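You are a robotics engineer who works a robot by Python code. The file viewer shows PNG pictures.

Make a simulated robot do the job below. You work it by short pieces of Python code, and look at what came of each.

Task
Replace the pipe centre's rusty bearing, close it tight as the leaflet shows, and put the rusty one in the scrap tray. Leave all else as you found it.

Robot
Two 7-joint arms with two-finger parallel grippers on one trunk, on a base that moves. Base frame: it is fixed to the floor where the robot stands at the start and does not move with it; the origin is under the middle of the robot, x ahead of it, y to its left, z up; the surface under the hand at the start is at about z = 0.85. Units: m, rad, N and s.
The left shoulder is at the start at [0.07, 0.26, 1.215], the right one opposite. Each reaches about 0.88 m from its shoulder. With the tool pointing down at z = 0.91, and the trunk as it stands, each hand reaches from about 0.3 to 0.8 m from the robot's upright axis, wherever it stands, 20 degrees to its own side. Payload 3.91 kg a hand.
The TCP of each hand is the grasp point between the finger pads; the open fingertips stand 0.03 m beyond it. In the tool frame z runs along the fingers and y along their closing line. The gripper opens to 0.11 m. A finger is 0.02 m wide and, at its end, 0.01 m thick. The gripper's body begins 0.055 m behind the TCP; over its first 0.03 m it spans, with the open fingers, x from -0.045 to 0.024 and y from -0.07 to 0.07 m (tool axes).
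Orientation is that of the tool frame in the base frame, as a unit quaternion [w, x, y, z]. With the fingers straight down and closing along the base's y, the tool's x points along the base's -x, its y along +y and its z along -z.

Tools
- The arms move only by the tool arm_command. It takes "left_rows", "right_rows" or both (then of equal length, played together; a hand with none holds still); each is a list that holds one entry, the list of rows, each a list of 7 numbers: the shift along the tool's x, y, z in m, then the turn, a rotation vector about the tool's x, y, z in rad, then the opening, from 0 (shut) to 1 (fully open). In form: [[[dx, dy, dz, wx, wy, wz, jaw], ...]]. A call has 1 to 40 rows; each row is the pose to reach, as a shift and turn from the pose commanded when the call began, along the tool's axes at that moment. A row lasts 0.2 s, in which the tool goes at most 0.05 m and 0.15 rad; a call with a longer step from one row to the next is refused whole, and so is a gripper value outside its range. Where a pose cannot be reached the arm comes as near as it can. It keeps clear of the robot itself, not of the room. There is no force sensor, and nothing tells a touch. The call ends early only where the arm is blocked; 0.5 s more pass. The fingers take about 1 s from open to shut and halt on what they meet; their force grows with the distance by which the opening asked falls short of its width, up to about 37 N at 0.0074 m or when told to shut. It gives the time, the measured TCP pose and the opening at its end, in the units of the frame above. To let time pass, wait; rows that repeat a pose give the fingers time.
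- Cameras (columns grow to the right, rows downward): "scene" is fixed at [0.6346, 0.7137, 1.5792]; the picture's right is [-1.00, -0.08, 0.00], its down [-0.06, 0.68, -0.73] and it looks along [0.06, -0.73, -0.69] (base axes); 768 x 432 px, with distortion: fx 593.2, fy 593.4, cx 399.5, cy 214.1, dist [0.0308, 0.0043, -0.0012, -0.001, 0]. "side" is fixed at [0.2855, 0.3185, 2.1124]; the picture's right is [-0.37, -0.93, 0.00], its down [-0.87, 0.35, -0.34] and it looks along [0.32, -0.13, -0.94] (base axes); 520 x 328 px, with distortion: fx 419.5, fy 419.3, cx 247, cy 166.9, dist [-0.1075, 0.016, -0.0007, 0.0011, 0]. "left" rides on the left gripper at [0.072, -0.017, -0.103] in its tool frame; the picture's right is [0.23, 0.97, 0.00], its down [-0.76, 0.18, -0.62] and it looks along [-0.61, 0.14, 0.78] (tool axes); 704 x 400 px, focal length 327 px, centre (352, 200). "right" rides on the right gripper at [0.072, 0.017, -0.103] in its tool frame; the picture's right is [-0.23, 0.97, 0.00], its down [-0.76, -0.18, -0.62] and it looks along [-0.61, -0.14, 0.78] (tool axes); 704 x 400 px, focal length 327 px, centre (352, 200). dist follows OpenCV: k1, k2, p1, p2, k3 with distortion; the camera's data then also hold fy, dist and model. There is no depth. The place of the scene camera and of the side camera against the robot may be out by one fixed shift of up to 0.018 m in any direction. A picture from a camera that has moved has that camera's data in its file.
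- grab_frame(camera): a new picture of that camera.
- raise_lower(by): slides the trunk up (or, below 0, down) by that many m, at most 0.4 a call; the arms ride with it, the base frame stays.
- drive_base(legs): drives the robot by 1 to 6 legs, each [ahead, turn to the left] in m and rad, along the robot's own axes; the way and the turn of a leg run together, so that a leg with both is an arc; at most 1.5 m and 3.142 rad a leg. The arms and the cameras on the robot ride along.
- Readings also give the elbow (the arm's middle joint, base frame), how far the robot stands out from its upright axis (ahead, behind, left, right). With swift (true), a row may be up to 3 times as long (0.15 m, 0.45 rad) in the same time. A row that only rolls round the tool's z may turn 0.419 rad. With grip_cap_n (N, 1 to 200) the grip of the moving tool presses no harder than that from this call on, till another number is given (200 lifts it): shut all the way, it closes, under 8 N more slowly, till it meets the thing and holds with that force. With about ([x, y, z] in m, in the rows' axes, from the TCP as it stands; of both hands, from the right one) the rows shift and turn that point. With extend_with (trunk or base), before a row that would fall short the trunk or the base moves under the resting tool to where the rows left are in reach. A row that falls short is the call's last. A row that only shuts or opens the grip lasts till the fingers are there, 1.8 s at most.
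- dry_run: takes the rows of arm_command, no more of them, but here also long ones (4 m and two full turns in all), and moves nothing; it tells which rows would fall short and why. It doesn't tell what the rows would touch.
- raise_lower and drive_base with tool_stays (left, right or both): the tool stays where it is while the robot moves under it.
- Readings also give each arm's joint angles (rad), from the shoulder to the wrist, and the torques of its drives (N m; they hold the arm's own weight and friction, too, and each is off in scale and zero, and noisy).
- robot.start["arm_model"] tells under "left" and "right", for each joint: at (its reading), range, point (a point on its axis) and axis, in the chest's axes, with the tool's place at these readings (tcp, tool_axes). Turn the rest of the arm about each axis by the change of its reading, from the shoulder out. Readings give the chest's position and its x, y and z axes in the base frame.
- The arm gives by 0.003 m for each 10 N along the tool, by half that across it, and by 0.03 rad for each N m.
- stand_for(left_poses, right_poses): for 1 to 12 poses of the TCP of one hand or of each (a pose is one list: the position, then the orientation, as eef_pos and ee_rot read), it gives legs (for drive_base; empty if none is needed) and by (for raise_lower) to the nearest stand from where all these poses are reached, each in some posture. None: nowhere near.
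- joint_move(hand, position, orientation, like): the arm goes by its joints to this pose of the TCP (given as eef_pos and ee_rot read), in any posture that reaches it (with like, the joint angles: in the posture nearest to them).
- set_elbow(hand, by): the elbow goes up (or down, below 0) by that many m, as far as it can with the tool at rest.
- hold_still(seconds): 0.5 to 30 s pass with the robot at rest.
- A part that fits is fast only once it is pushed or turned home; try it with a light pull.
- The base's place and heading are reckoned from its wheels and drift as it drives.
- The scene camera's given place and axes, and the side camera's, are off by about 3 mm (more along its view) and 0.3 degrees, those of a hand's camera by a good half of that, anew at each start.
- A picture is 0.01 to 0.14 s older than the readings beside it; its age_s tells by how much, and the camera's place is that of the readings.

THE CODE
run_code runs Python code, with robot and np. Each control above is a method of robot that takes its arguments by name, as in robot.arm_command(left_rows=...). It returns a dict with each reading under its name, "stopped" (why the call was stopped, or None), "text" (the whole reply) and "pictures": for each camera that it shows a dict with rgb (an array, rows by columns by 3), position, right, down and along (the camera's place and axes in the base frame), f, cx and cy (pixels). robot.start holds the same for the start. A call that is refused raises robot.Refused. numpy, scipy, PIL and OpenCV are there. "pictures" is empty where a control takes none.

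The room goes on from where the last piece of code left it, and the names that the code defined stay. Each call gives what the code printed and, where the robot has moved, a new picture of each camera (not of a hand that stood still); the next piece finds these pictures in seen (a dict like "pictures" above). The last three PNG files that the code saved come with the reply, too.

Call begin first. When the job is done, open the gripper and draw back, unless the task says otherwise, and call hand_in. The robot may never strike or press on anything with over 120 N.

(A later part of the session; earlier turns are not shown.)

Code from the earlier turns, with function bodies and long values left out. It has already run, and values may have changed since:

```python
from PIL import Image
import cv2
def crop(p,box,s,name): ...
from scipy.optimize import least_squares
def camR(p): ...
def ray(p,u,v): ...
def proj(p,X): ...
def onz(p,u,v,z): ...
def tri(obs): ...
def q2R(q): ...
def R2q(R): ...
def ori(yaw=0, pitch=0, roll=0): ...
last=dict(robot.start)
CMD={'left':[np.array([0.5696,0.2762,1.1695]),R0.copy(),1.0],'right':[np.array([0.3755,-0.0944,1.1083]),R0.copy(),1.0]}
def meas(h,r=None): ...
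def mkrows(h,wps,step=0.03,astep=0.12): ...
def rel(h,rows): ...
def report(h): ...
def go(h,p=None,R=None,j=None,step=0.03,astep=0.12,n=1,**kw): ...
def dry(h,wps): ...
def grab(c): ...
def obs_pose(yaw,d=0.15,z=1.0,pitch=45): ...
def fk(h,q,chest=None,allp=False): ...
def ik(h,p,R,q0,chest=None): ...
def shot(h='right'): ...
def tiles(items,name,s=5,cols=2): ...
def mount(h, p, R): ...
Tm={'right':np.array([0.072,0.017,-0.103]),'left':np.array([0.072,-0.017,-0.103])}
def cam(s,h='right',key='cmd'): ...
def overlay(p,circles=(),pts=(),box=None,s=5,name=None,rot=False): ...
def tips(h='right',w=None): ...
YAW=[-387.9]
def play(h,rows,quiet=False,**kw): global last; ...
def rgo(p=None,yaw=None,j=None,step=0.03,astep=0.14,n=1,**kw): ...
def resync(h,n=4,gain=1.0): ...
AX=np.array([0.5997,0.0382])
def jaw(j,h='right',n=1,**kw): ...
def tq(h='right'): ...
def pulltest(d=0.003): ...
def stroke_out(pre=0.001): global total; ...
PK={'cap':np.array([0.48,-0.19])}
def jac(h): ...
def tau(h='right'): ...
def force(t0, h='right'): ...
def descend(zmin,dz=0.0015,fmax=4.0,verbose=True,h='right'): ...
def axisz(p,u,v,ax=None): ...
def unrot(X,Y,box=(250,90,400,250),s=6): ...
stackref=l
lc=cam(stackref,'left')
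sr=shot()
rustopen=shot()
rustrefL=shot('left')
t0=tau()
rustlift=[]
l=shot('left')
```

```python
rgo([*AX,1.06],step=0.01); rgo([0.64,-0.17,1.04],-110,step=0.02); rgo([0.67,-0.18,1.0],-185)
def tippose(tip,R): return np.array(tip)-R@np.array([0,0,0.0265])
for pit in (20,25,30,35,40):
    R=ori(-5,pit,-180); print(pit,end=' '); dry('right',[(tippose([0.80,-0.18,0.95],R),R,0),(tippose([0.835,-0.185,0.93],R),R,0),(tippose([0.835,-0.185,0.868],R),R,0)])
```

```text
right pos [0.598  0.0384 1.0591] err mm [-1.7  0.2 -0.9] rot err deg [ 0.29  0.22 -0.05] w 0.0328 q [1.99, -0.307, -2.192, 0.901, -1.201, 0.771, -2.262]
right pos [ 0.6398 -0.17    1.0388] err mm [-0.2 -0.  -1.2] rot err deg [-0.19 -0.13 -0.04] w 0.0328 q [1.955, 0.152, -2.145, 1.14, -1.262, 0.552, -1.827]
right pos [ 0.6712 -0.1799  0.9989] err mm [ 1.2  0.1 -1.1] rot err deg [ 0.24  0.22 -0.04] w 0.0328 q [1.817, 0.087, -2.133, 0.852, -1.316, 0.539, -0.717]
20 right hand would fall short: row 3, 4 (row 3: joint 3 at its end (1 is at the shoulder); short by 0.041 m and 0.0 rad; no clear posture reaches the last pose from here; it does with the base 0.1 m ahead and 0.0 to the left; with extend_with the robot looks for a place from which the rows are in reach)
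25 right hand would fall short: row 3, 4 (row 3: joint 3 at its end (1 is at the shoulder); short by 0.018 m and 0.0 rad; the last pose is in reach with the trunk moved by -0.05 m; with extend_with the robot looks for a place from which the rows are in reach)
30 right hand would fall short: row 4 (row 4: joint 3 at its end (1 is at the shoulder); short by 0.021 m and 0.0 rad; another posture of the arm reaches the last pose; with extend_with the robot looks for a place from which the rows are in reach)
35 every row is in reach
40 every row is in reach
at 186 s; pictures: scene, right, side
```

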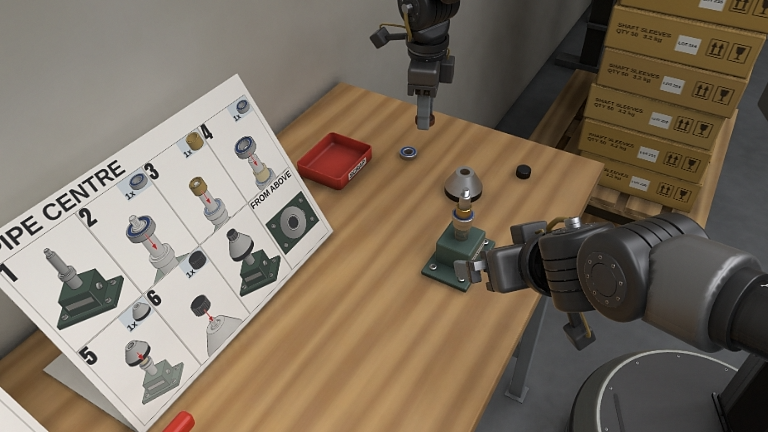

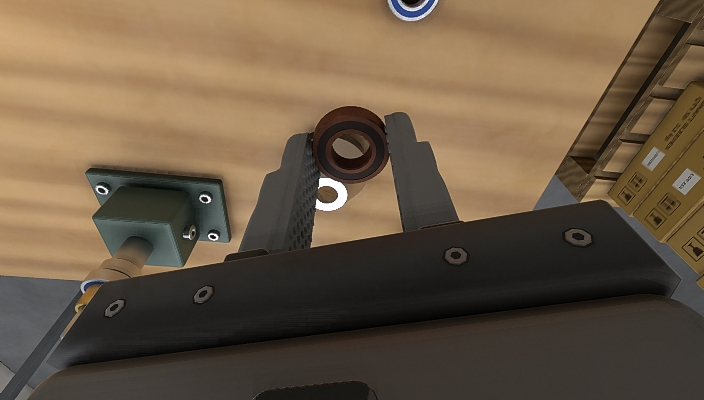

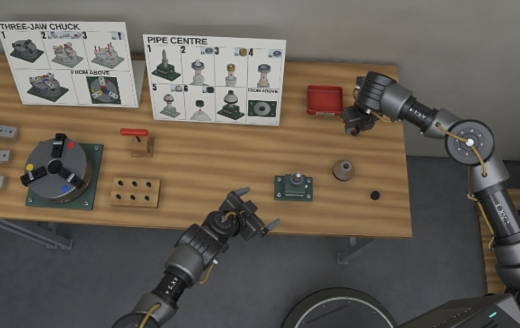

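```python
Rt=ori(-5,36,-180)
play('right',mkrows('right',[(tippose([0.80,-0.18,0.95],Rt),Rt,0),(tippose([0.835,-0.185,0.92],Rt),Rt,0)],0.02,0.1))
sr=shot(); overlay(cam(sr),[(0.835,-0.185,0.853,0.0175)],[],(150,0,550,230),3,'a.png')
```

```text
right pos [ 0.8189 -0.1829  0.9392] err mm [-0.6  0.7 -2.2] rot err deg [ 0.18 -0.04  0.36] w 0.0328 q [1.607, 0.044, -2.18, 0.63, -0.766, 0.044, -0.695]
at 188 s; pictures: scene, right, side, a.png
```

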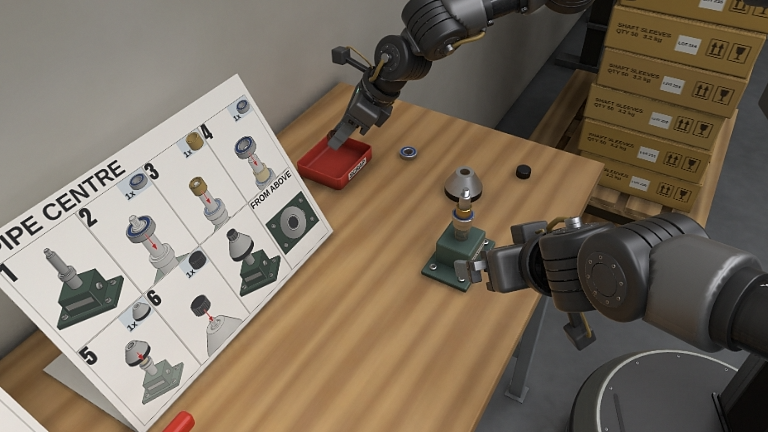

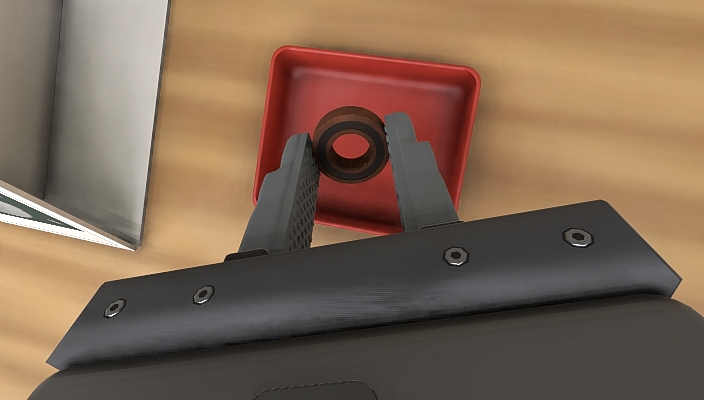

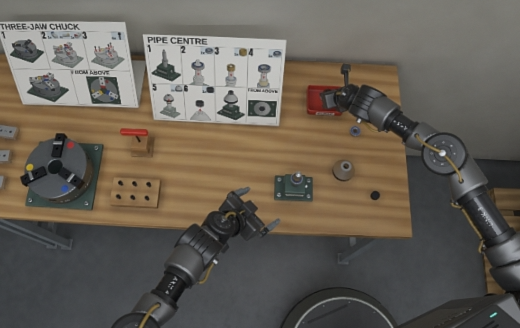

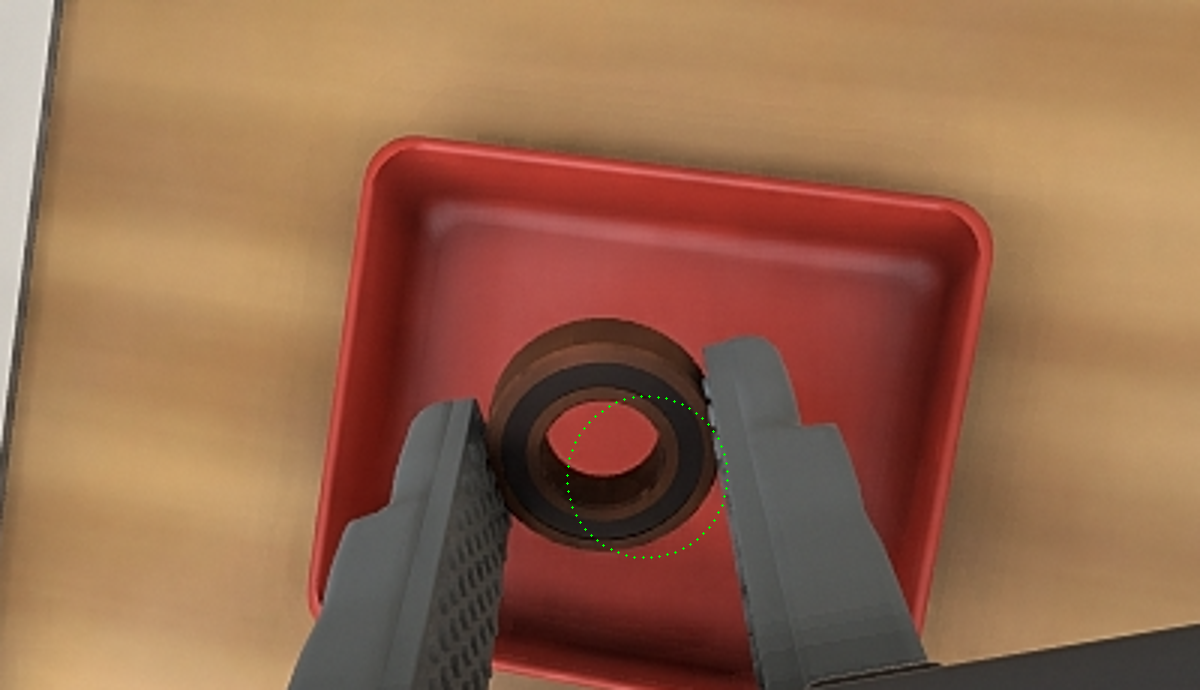

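```python
go('right',tippose([0.837,-0.185,0.879],Rt),step=0.012); go('right',tippose([0.837,-0.185,0.876],Rt))
print(descend(tippose([0.837,-0.185,0.863],Rt)[2],fmax=2.5))
```

```text
right pos [ 0.8206 -0.1821  0.8987] err mm [-0.9  1.5 -1.7] rot err deg [ 0.22 -0.05  0.25] w 0.0328 q [1.517, 0.003, -2.206, 0.511, -0.71, 0.066, -0.719]
right pos [ 0.8225 -0.1808  0.896 ] err mm [ 1.   2.8 -1.4] rot err deg [ 0.18 -0.04  0.36] w 0.0328 q [1.508, -0.003, -2.21, 0.494, -0.707, 0.072, -0.723]
z 0.8959 meas 0.8933 F [ 1.7  0.1 -1.4]
z 0.8944 meas 0.8929 F [ 1.2  0.1 -1.1]
z 0.8929 meas 0.8920 F [-0.6 -0.   0.5]
z 0.8914 meas 0.8914 F [ 1.5  0.5 -2.1]
z 0.8899 meas 0.8904 F [ 1.2 -0.  -0.7]
z 0.8884 meas 0.8897 F [-1.  -0.2 -2.3]
z 0.8869 meas 0.8896 F [ 2.1  0.1 -6. ]
True
at 194 s; pictures: scene, right, side
```

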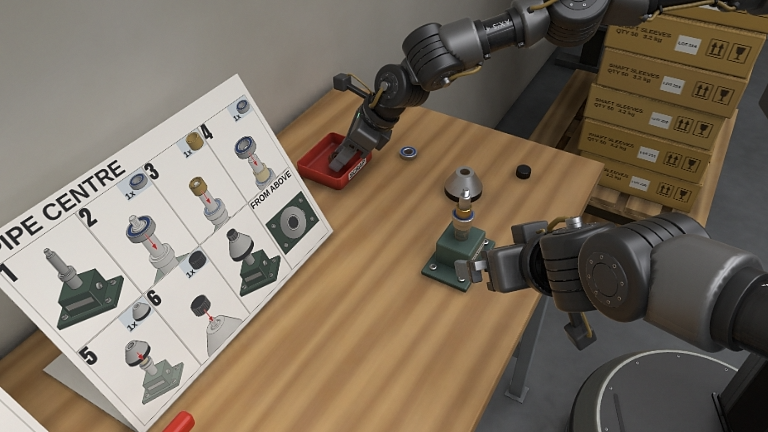

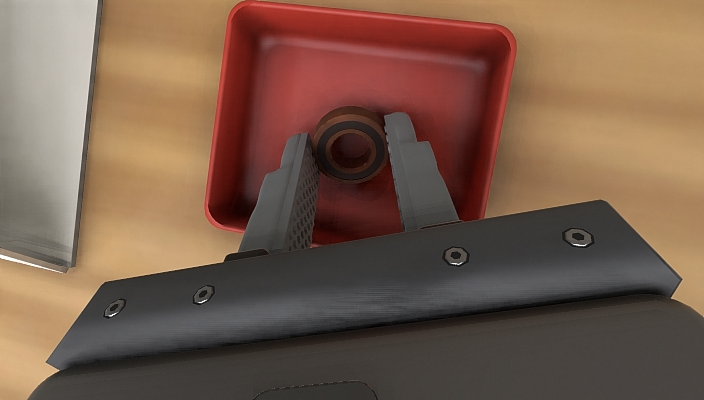

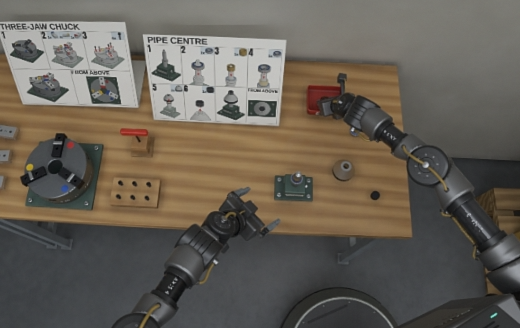

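```python
go('right',CMD['right'][0]+[0,0,0.0025]); jaw(0.42,n=3)
go('right',tippose([0.825,-0.185,0.93],Rt),step=0.012); sr=shot(); overlay(cam(sr),[],[],(150,0,550,230),3,'a.png')
play('right',mkrows('right',[(tippose([0.78,-0.19,0.96],Rt),Rt,None),([0.68,-0.22,0.97],ori(-185),None)],0.02,0.1)); YAW[0]=-185
NB=np.array([0.704,-0.234])
dry('right',[([*NB,0.92],ori(-120),0.55),([*NB,0.92],ori(-70),0.55),([*NB,0.881],ori(-70),0.55)])
```

```text
right pos [ 0.8223 -0.1829  0.8897] err mm [0.8 0.7 0.3] rot err deg [0.26 0.21 0.14] w 0.0328 q [1.489, -0.016, -2.218, 0.457, -0.695, 0.086, -0.73]
right pos [ 0.8226 -0.183   0.8894] err mm [ 1.1  0.6 -0. ] rot err deg [ 0.25  0.06 -0.22] w 0.046 q [1.485, -0.023, -2.22, 0.442, -0.7, 0.089, -0.724]
right pos [ 0.8099 -0.1827  0.9509] err mm [ 0.4  0.9 -0.5] rot err deg [ 0.36  0.06 -0.19] w 0.046 q [1.642, 0.091, -2.135, 0.752, -0.803, -0.028, -0.667]
right pos [ 0.6818 -0.2195  0.9695] err mm [ 1.8  0.5 -0.5] rot err deg [ 0.23  0.1  -0.16] w 0.046 q [1.737, 0.124, -2.122, 0.749, -1.319, 0.503, -0.841]
every row is in reach
at 199 s; pictures: scene, right, side, a.png
```

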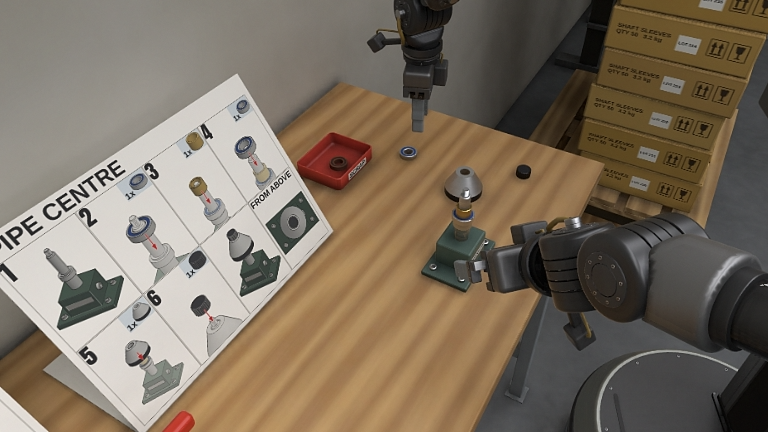

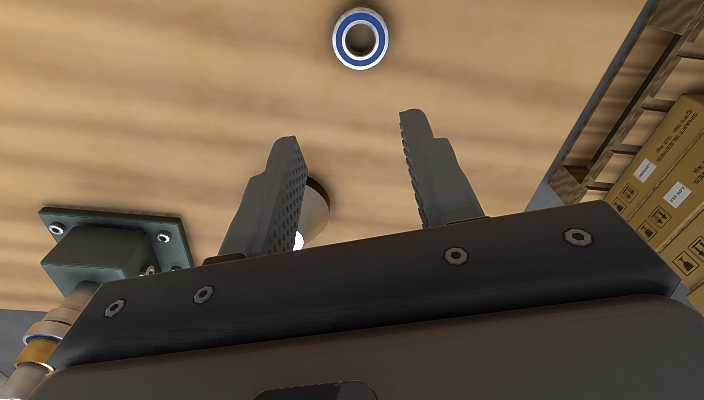

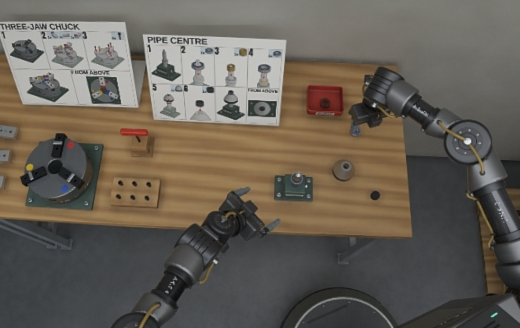

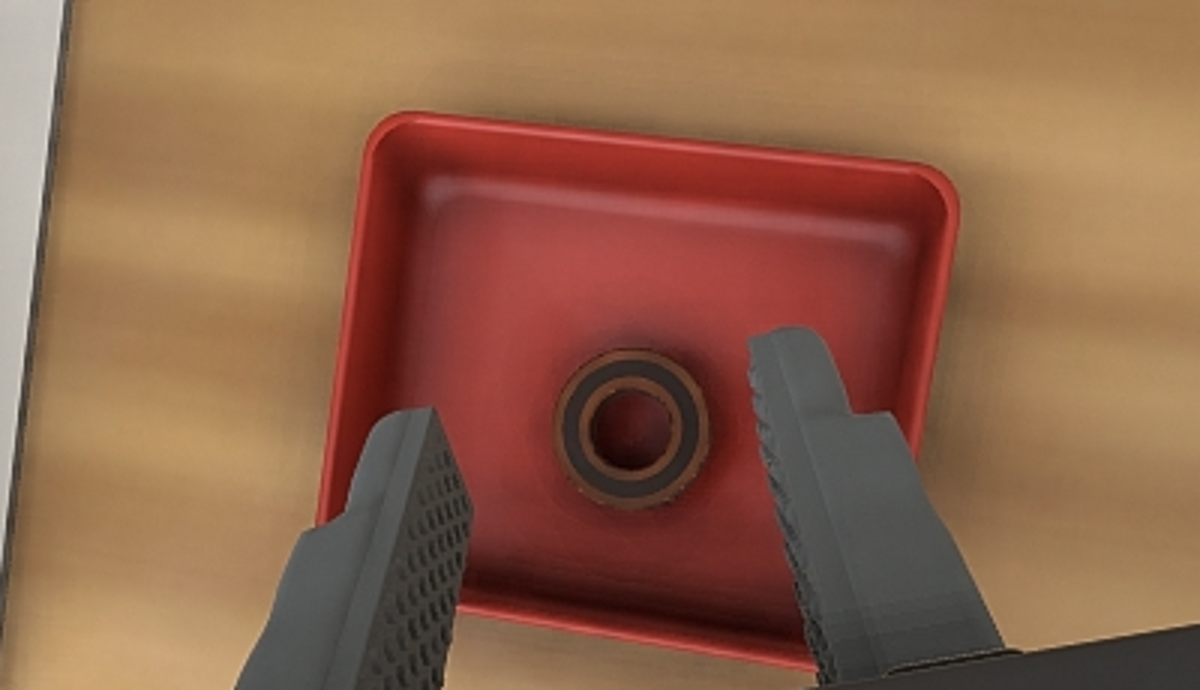

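```python
def bluefit(p,z,box,show=None):
    s=4; im=np.array(Image.fromarray(p['rgb']).crop(box).resize(((box[2]-box[0])*s,(box[3]-box[1])*s),Image.BICUBIC)).astype(float)
    b=(im[...,2]-im[...,0])/(im.sum(2)+30); m=(b>0.5*np.percentile(b,98)).astype(np.uint8)
    cs,hi=cv2.findContours(m,cv2.RETR_CCOMP,cv2.CHAIN_APPROX_NONE); cs=sorted(cs,key=lambda c:-cv2.contourArea(c))[:2]
    out=[]
    for c in cs:
        uv=(c[::3,0,:]+0.5)/s+box[:2]; X=np.array([onz(p,u,v,z) for u,v in uv])[:,:2]
        f=least_squares(lambda a:np.linalg.norm(X-a[:2],axis=1)-a[2],np.r_[X.mean(0),0.012],loss='soft_l1',f_scale=0.0002)
        out.append(np.r_[f.x,np.std(f.fun)])
    return np.array(out)
rgo([*NB,0.93],-120,0.55,step=0.02); rgo([*NB,0.92],-70)
sr=shot(); print(bluefit(cam(sr),0.8605,(290,60,420,170))*1000)
overlay(cam(sr),[(*NB,0.8605,0.0175)],[],(290,50,410,170),6,'a.png')
overlay(cam(rustopen),[(*AX,0.9815,0.0175),(*AX,0.9815,0.0143),(*AX,0.9815,0.0108)],[],(290,90,410,210),7,'b.png')
```

```text
right pos [ 0.7032 -0.2333  0.9272] err mm [-0.8  0.7 -2.8] rot err deg [0.1  0.06 0.  ] w 0.0608 q [1.684, 0.033, -2.475, 0.611, -1.051, 0.784, -1.878]
right pos [ 0.7045 -0.2326  0.9176] err mm [ 0.5  1.4 -2.4] rot err deg [-0.03  0.16  0.11] w 0.0608 q [1.721, 0.04, -2.58, 0.723, -0.881, 0.812, -2.587]
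[[ 702.7361 -233.0802   14.6876    0.061 ]
 [ 702.7409 -233.1576   11.4037    0.0531]]
at 204 s; pictures: scene, right, side, a.png, b.png
```

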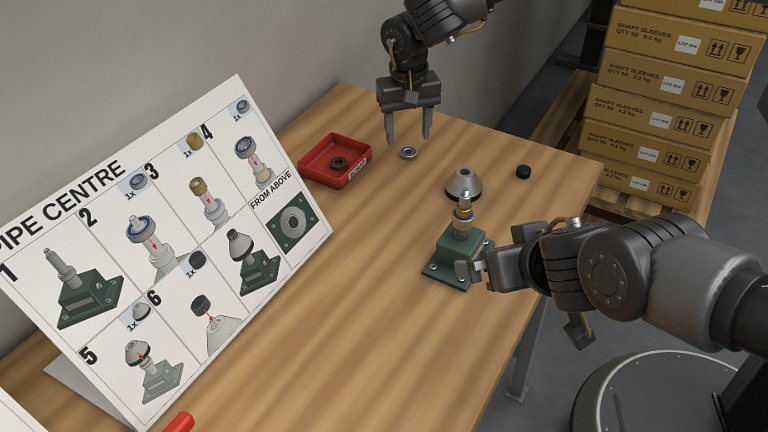

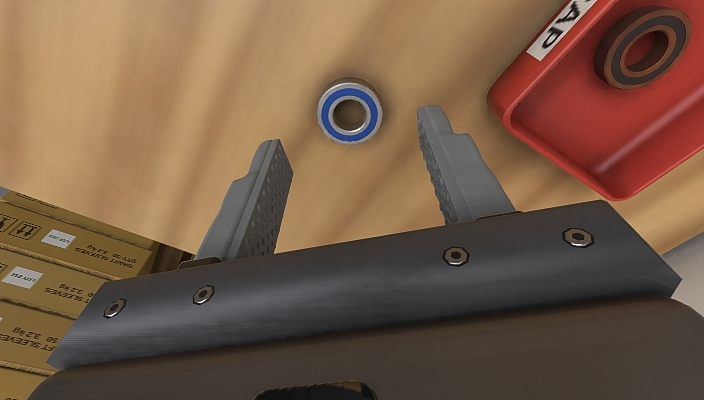

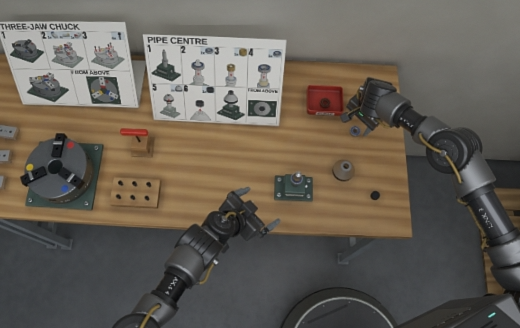

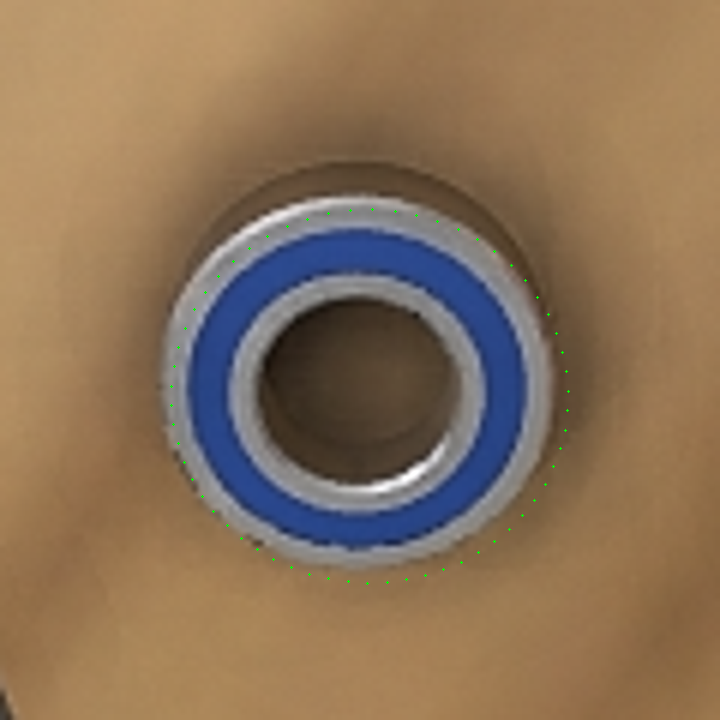

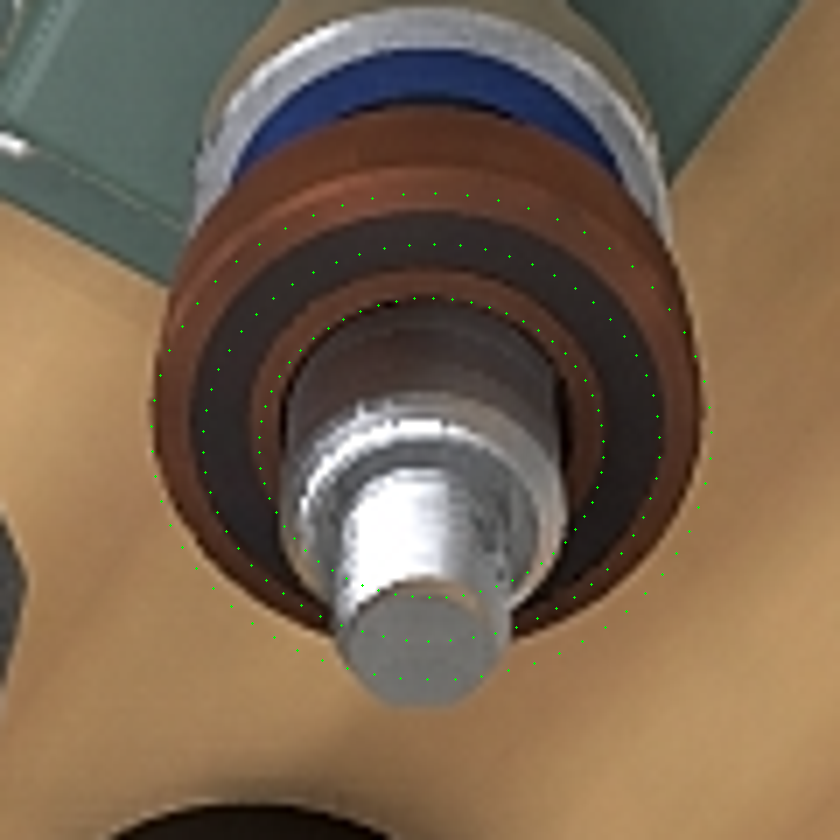

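```python
# seal ring outer edge of the rusty bearing (7x crop), centred on the tool axis
pts=np.array([(191,420),(665,410),(428,210),(255,270),(600,270),(255,553),(600,550)])/7+[290,90]
def circ(p,uv,z):
    X=np.array([onz(p,u,v,z) for u,v in uv])[:,:2]
    f=least_squares(lambda a:np.linalg.norm(X-a[:2],axis=1)-a[2],np.r_[X.mean(0),0.012]); return f.x,np.std(f.fun)
c,e=circ(cam(rustopen),pts,0.9815); off=rustopen['cmd'][1].T@np.r_[c[:2]-AX,0]; print(c,e,off)
Tm['right']=Tm['right']-off; print(Tm)
f=bluefit(cam(sr),0.8605,(290,60,420,170)); print(f*1000); NB=f[:,:2].mean(0)
rgo([*NB,0.92],-160); sr=shot(); f=bluefit(cam(sr),0.8605,(290,60,420,170)); print(f*1000); NB=f[:,:2].mean(0)
rgo([*NB,0.895],step=0.01); sr=shot(); f=bluefit(cam(sr),0.8605,(290,70,420,190)); print(f*1000)
```

```text
[0.5992 0.0403 0.0146] 0.00013672235283987132 [0.0021 0.0002 0.    ]
{'right': array([ 0.0699,  0.0168, -0.103 ]), 'left': array([ 0.072, -0.017, -0.103])}
[[ 703.2426 -235.1315   14.6876    0.061 ]
 [ 703.2473 -235.2089   11.4037    0.0531]]
right pos [ 0.7034 -0.2337  0.9194] err mm [ 0.2  1.5 -0.6] rot err deg [ 0.29 -0.3  -0.08] w 0.0608 q [1.604, -0.01, -2.365, 0.389, -1.232, 0.742, -1.398]
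[[ 702.0566 -233.9392   14.5439    0.0712]
 [ 701.7836 -234.0297   11.4573    0.0721]]
right pos [ 0.7016 -0.232   0.8932] err mm [-0.3  2.  -1.8] rot err deg [ 0.25 -0.07  0.15] w 0.0608 q [1.56, -0.014, -2.367, 0.38, -1.19, 0.723, -1.375]
[[ 702.4489 -233.8295   14.6158    0.0713]
 [ 702.1699 -233.97     11.4751    0.0626]]
at 208 s; pictures: scene, right, side
```

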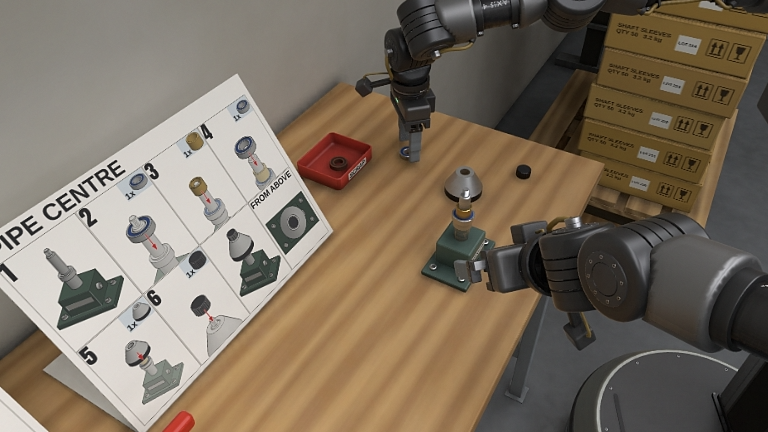

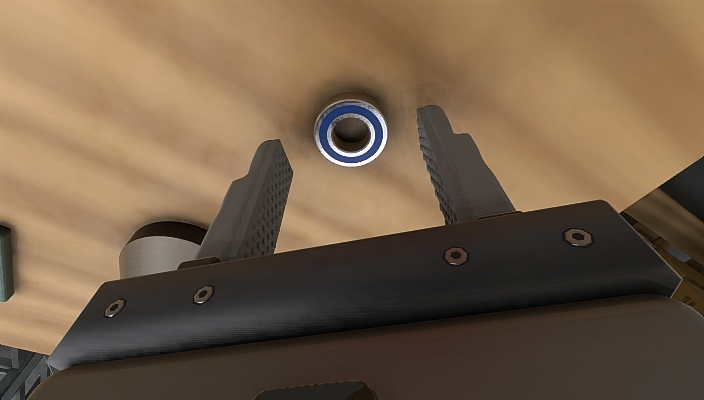

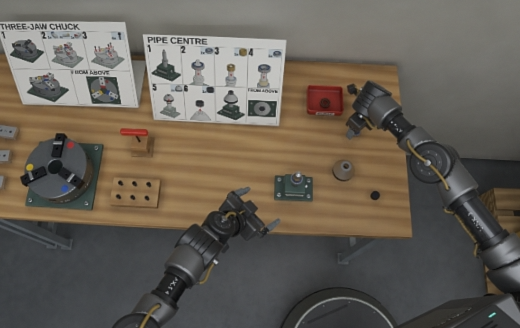

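```python
NB=f[:,:2].mean(0)
rgo([*NB,0.888],step=0.004); print(descend(0.8825,dz=0.002,fmax=4))
sr=shot(); f=bluefit(cam(sr),0.8605,(290,90,420,200)); print(f*1000, NB)
jaw(0,n=2); rgo([*NB,0.90],step=0.005); newheld=shot()
def inhand(p,dz=0.0215):
    z=p['cmd'][0][2]-dz; f=bluefit(cam(p),z,(305,105,400,195)); return np.array([np.r_[(p['cmd'][1].T@np.r_[a[:2]-p['cmd'][0][:2],0])[:2],a[2:]] for a in f])*1000
print(inhand(newheld))
tiles([(rustlift[-1][0],(295,90,405,200)),(newheld,(295,90,405,200))],'a.png',7)
```

```text
right pos [ 0.7015 -0.2334  0.8868] err mm [-0.8  0.5 -1.2] rot err deg [ 0.27 -0.19  0.15] w 0.0608 q [1.55, -0.017, -2.386, 0.377, -1.166, 0.737, -1.36]
z 0.8860 meas 0.8852 F [ 0.1 -0.4  0.8]
z 0.8840 meas 0.8824 F [0.2 0.1 0.6]
z 0.8825 meas 0.8798 F [ 0.4 -0.2  0.4]
False
[[ 701.7527 -233.1165   14.6243    0.0767]
 [ 701.435  -233.2853   11.4737    0.0693]] [ 0.7023 -0.2339]
right pos [ 0.704  -0.2344  0.8824] err mm [ 1.7 -0.5 -0.1] rot err deg [ 0.27 -0.19  0.15] w 0.0338 q [1.539, -0.021, -2.414, 0.374, -1.14, 0.754, -1.34]
right pos [ 0.7012 -0.2328  0.8993] err mm [-1.1  1.1 -0.7] rot err deg [ 0.27 -0.19  0.15] w 0.0338 q [1.574, -0.009, -2.367, 0.398, -1.19, 0.723, -1.37]
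[[ 0.5412 -0.301  14.4537  0.0804]
 [ 0.2224 -0.2348 11.4068  0.0688]]
at 213 s; pictures: scene, right, side, a.png
```

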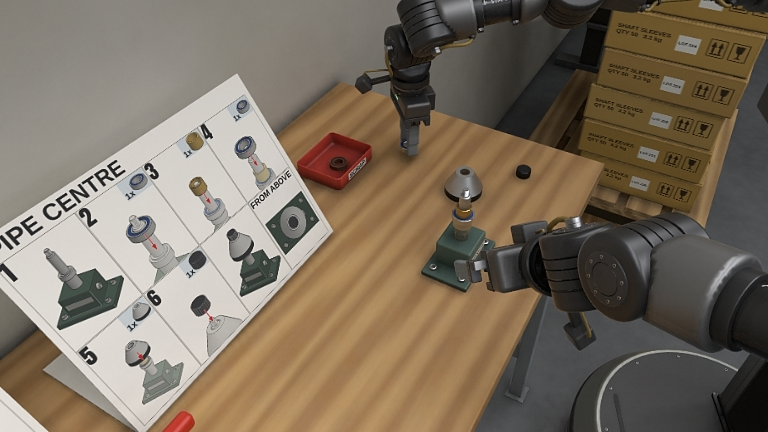

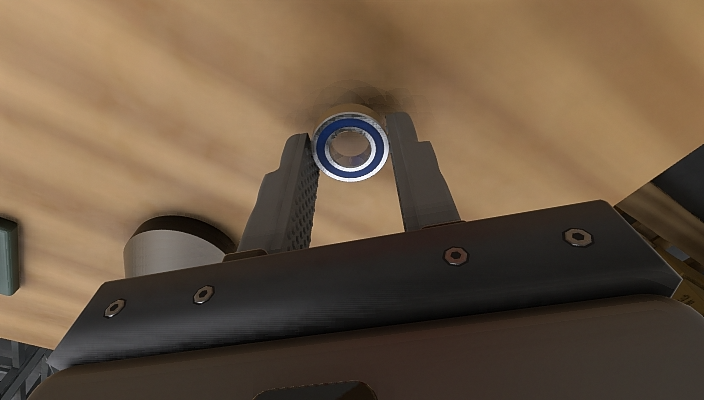

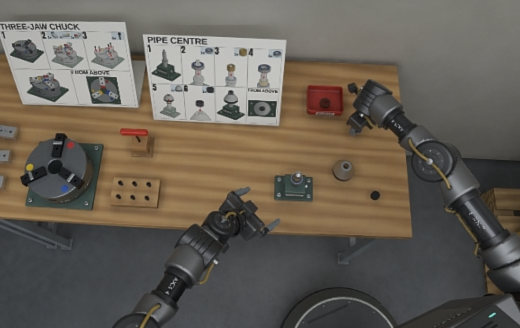

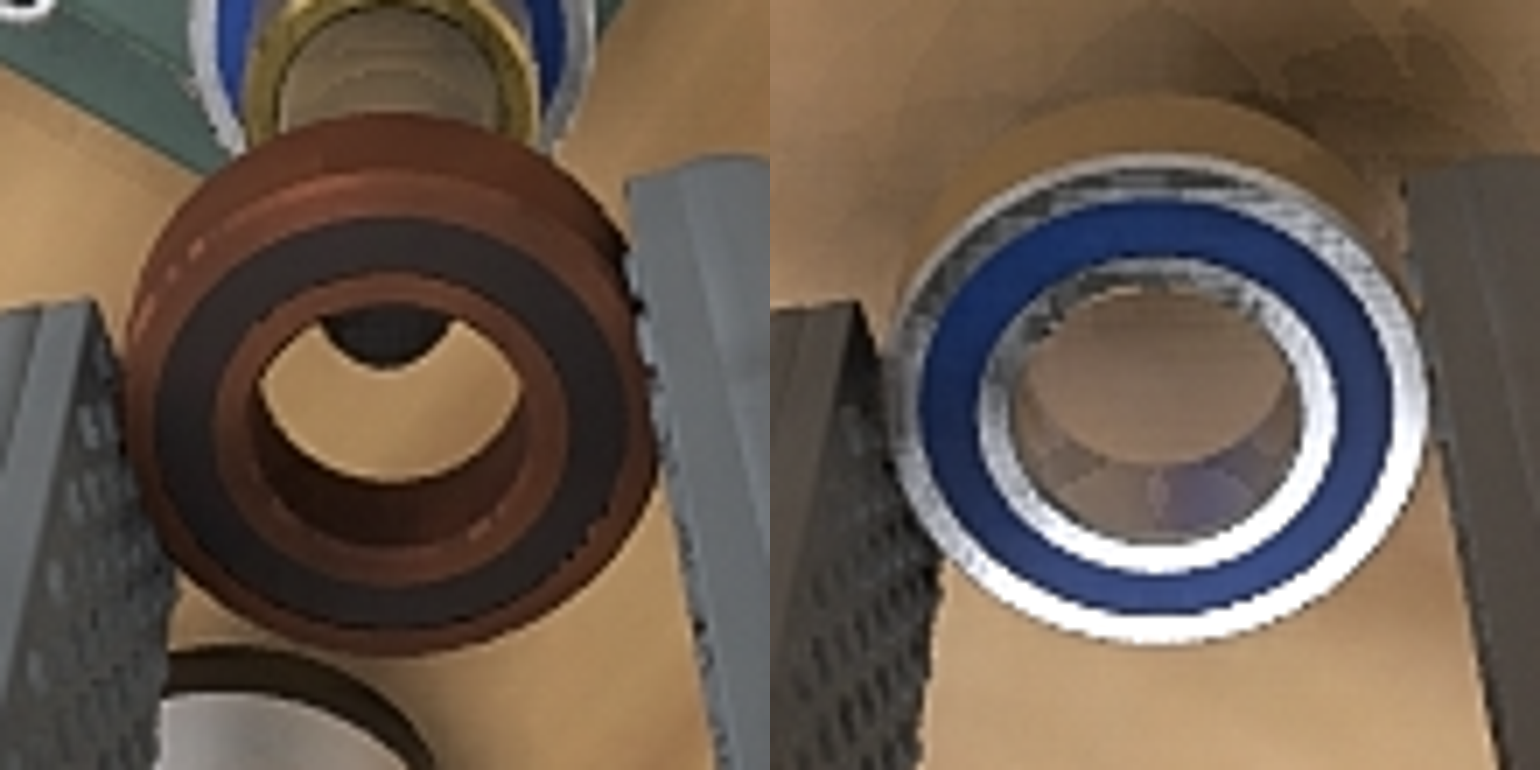

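```python
rgo([0.68,-0.22,0.99],step=0.02); rgo([0.64,-0.12,1.06],-110,step=0.02)
xt=ori(-70)[:2,0]
AXN=AX-xt*0.0007
rgo([*AXN,1.06],-70,step=0.02); rgo([*AXN,1.042],step=0.006)
sr=shot(); l=shot('left')
tiles([(rustlift[-1][0],(295,50,405,200)),(sr,(295,50,405,200))],'a.png',7)
tiles([(rustlift[-1][1],(280,130,370,230)),(l,(280,130,370,230))],'b.png',8)
print(inhand(sr))
```

```text
right pos [ 0.6793 -0.2186  0.9887] err mm [-0.7  1.4 -1.3] rot err deg [ 0.27 -0.19  0.15] w 0.0338 q [1.798, 0.134, -2.147, 0.798, -1.323, 0.539, -1.253]
right pos [ 0.639  -0.1183  1.0594] err mm [-1.   1.7 -0.6] rot err deg [ 0.03  0.16 -0.11] w 0.0338 q [1.99, 0.019, -2.176, 1.044, -1.264, 0.66, -1.794]
right pos [0.5998 0.0373 1.0605] err mm [-0.1 -0.2  0.5] rot err deg [-0.03  0.16 -0.21] w 0.0338 q [2.033, -0.316, -2.269, 0.942, -1.103, 0.841, -2.185]
right pos [0.5992 0.0389 1.0416] err mm [-0.7  1.4 -0.4] rot err deg [-0.03  0.16 -0.21] w 0.0338 q [2.002, -0.307, -2.26, 0.962, -1.087, 0.798, -2.166]
[[ 0.4755 -0.2137 14.5583  0.0886]
 [ 0.352  -0.2899 11.2896  0.0567]]
at 220 s; pictures: scene, right, side, a.png, b.png
```

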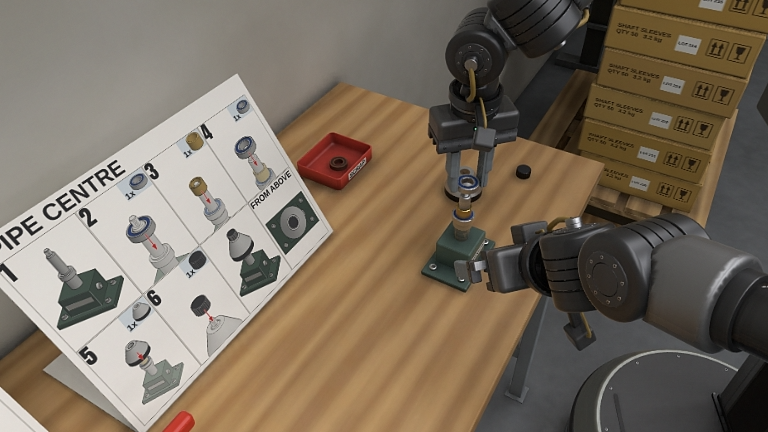

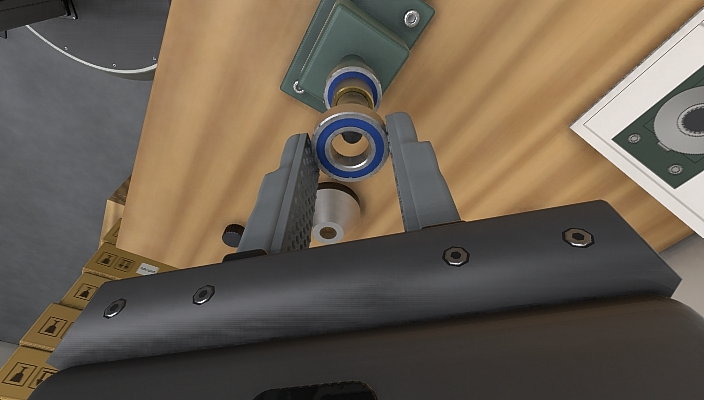

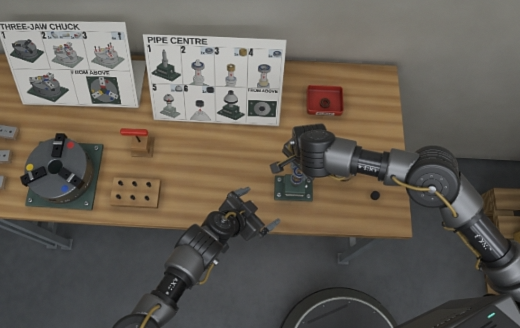

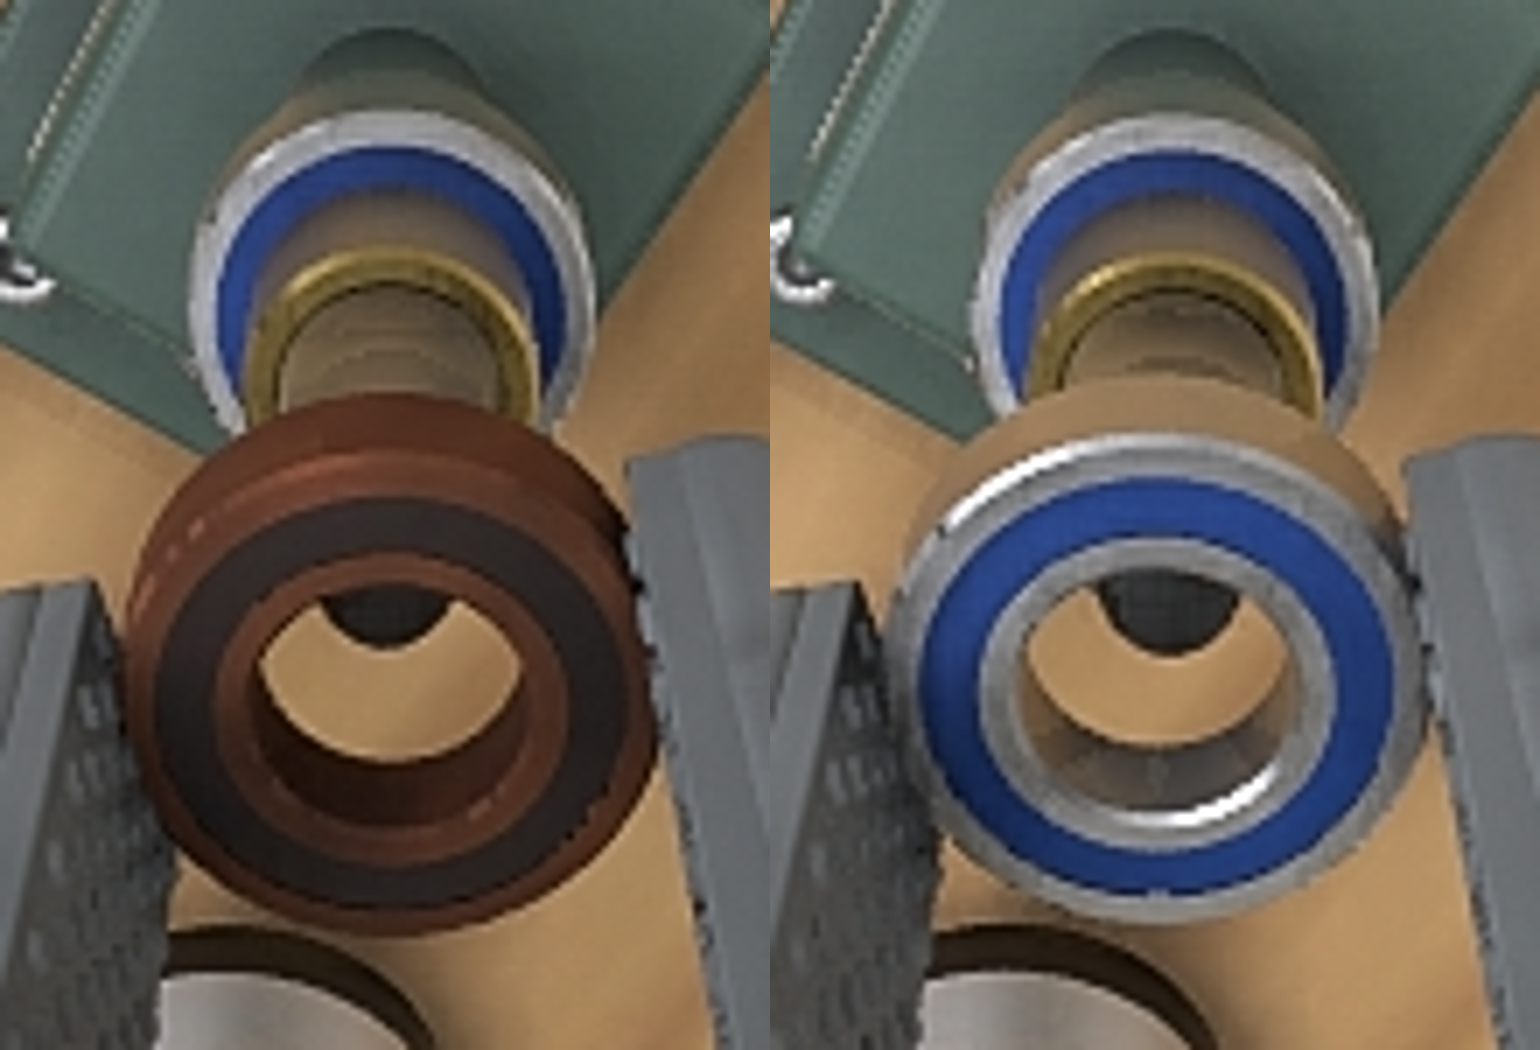

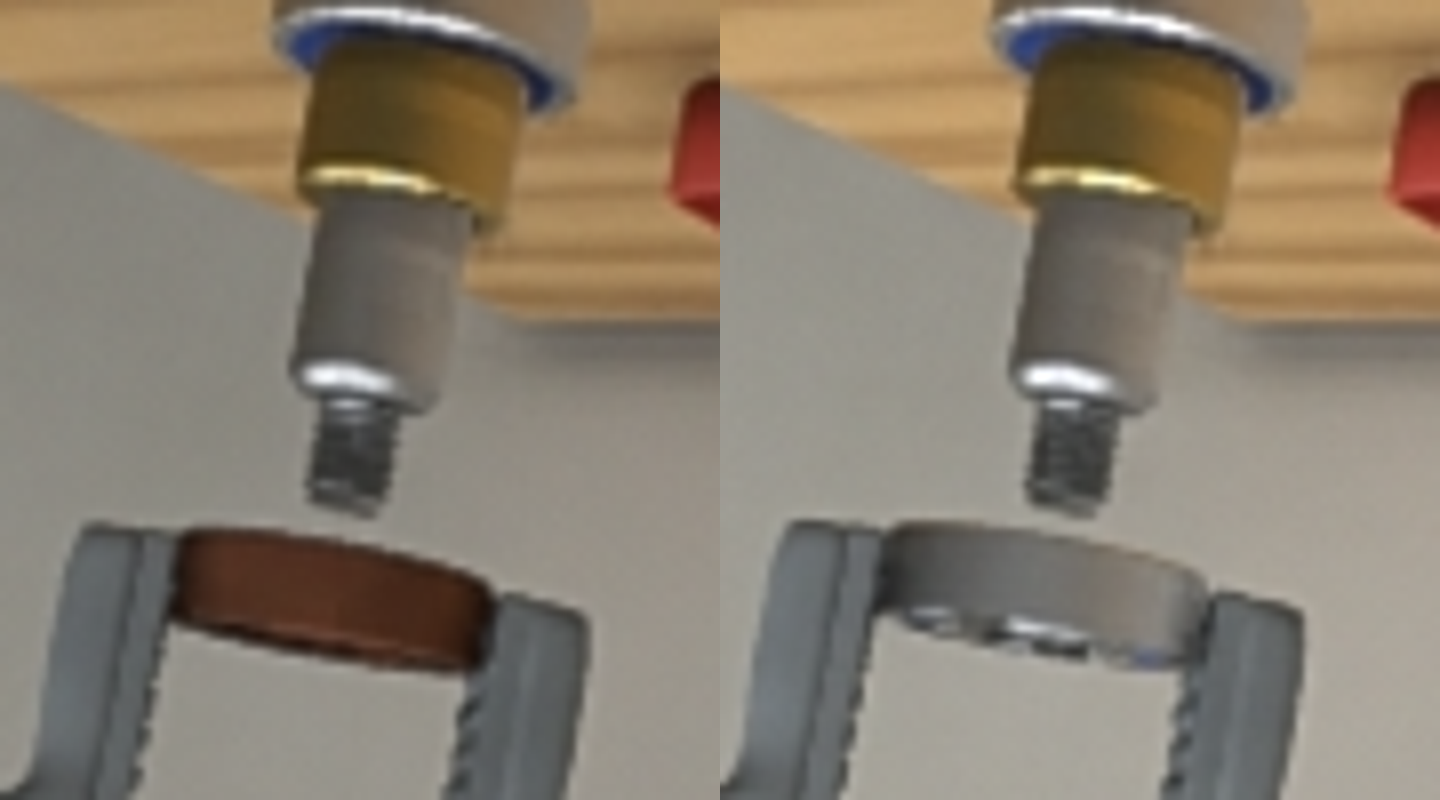

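```python
yt=ori(-70)[:2,1]
AXN=AXN+yt*0.0008
rgo([*AXN,1.035],step=0.004); t0=tau(); rgo([*AXN,1.028],step=0.004); print(force(t0))
sr=shot(); l=shot('left')
tiles([(sr,(305,100,397,192))],'a.png',11,1)
tiles([(rustlift[-2][1],(280,130,370,230)),(l,(280,130,370,230))],'b.png',8)
print(inhand(sr))
```

```text
right pos [0.5998 0.0375 1.0354] err mm [-0.9 -0.3  0.4] rot err deg [-0.03  0.16 -0.21] w 0.0338 q [1.99, -0.307, -2.262, 0.96, -1.082, 0.785, -2.162]
right pos [0.6007 0.0388 1.0268] err mm [ 0.   1.  -1.2] rot err deg [-0.03  0.16 -0.21] w 0.0338 q [1.976, -0.309, -2.265, 0.958, -1.075, 0.775, -2.161]
[-0.0628  0.4644  0.2323]
[[ 0.48   -0.2139 14.5568  0.0803]
 [ 0.3521 -0.2795 11.2884  0.0593]]
at 221 s; pictures: scene, right, side, a.png, b.png
```

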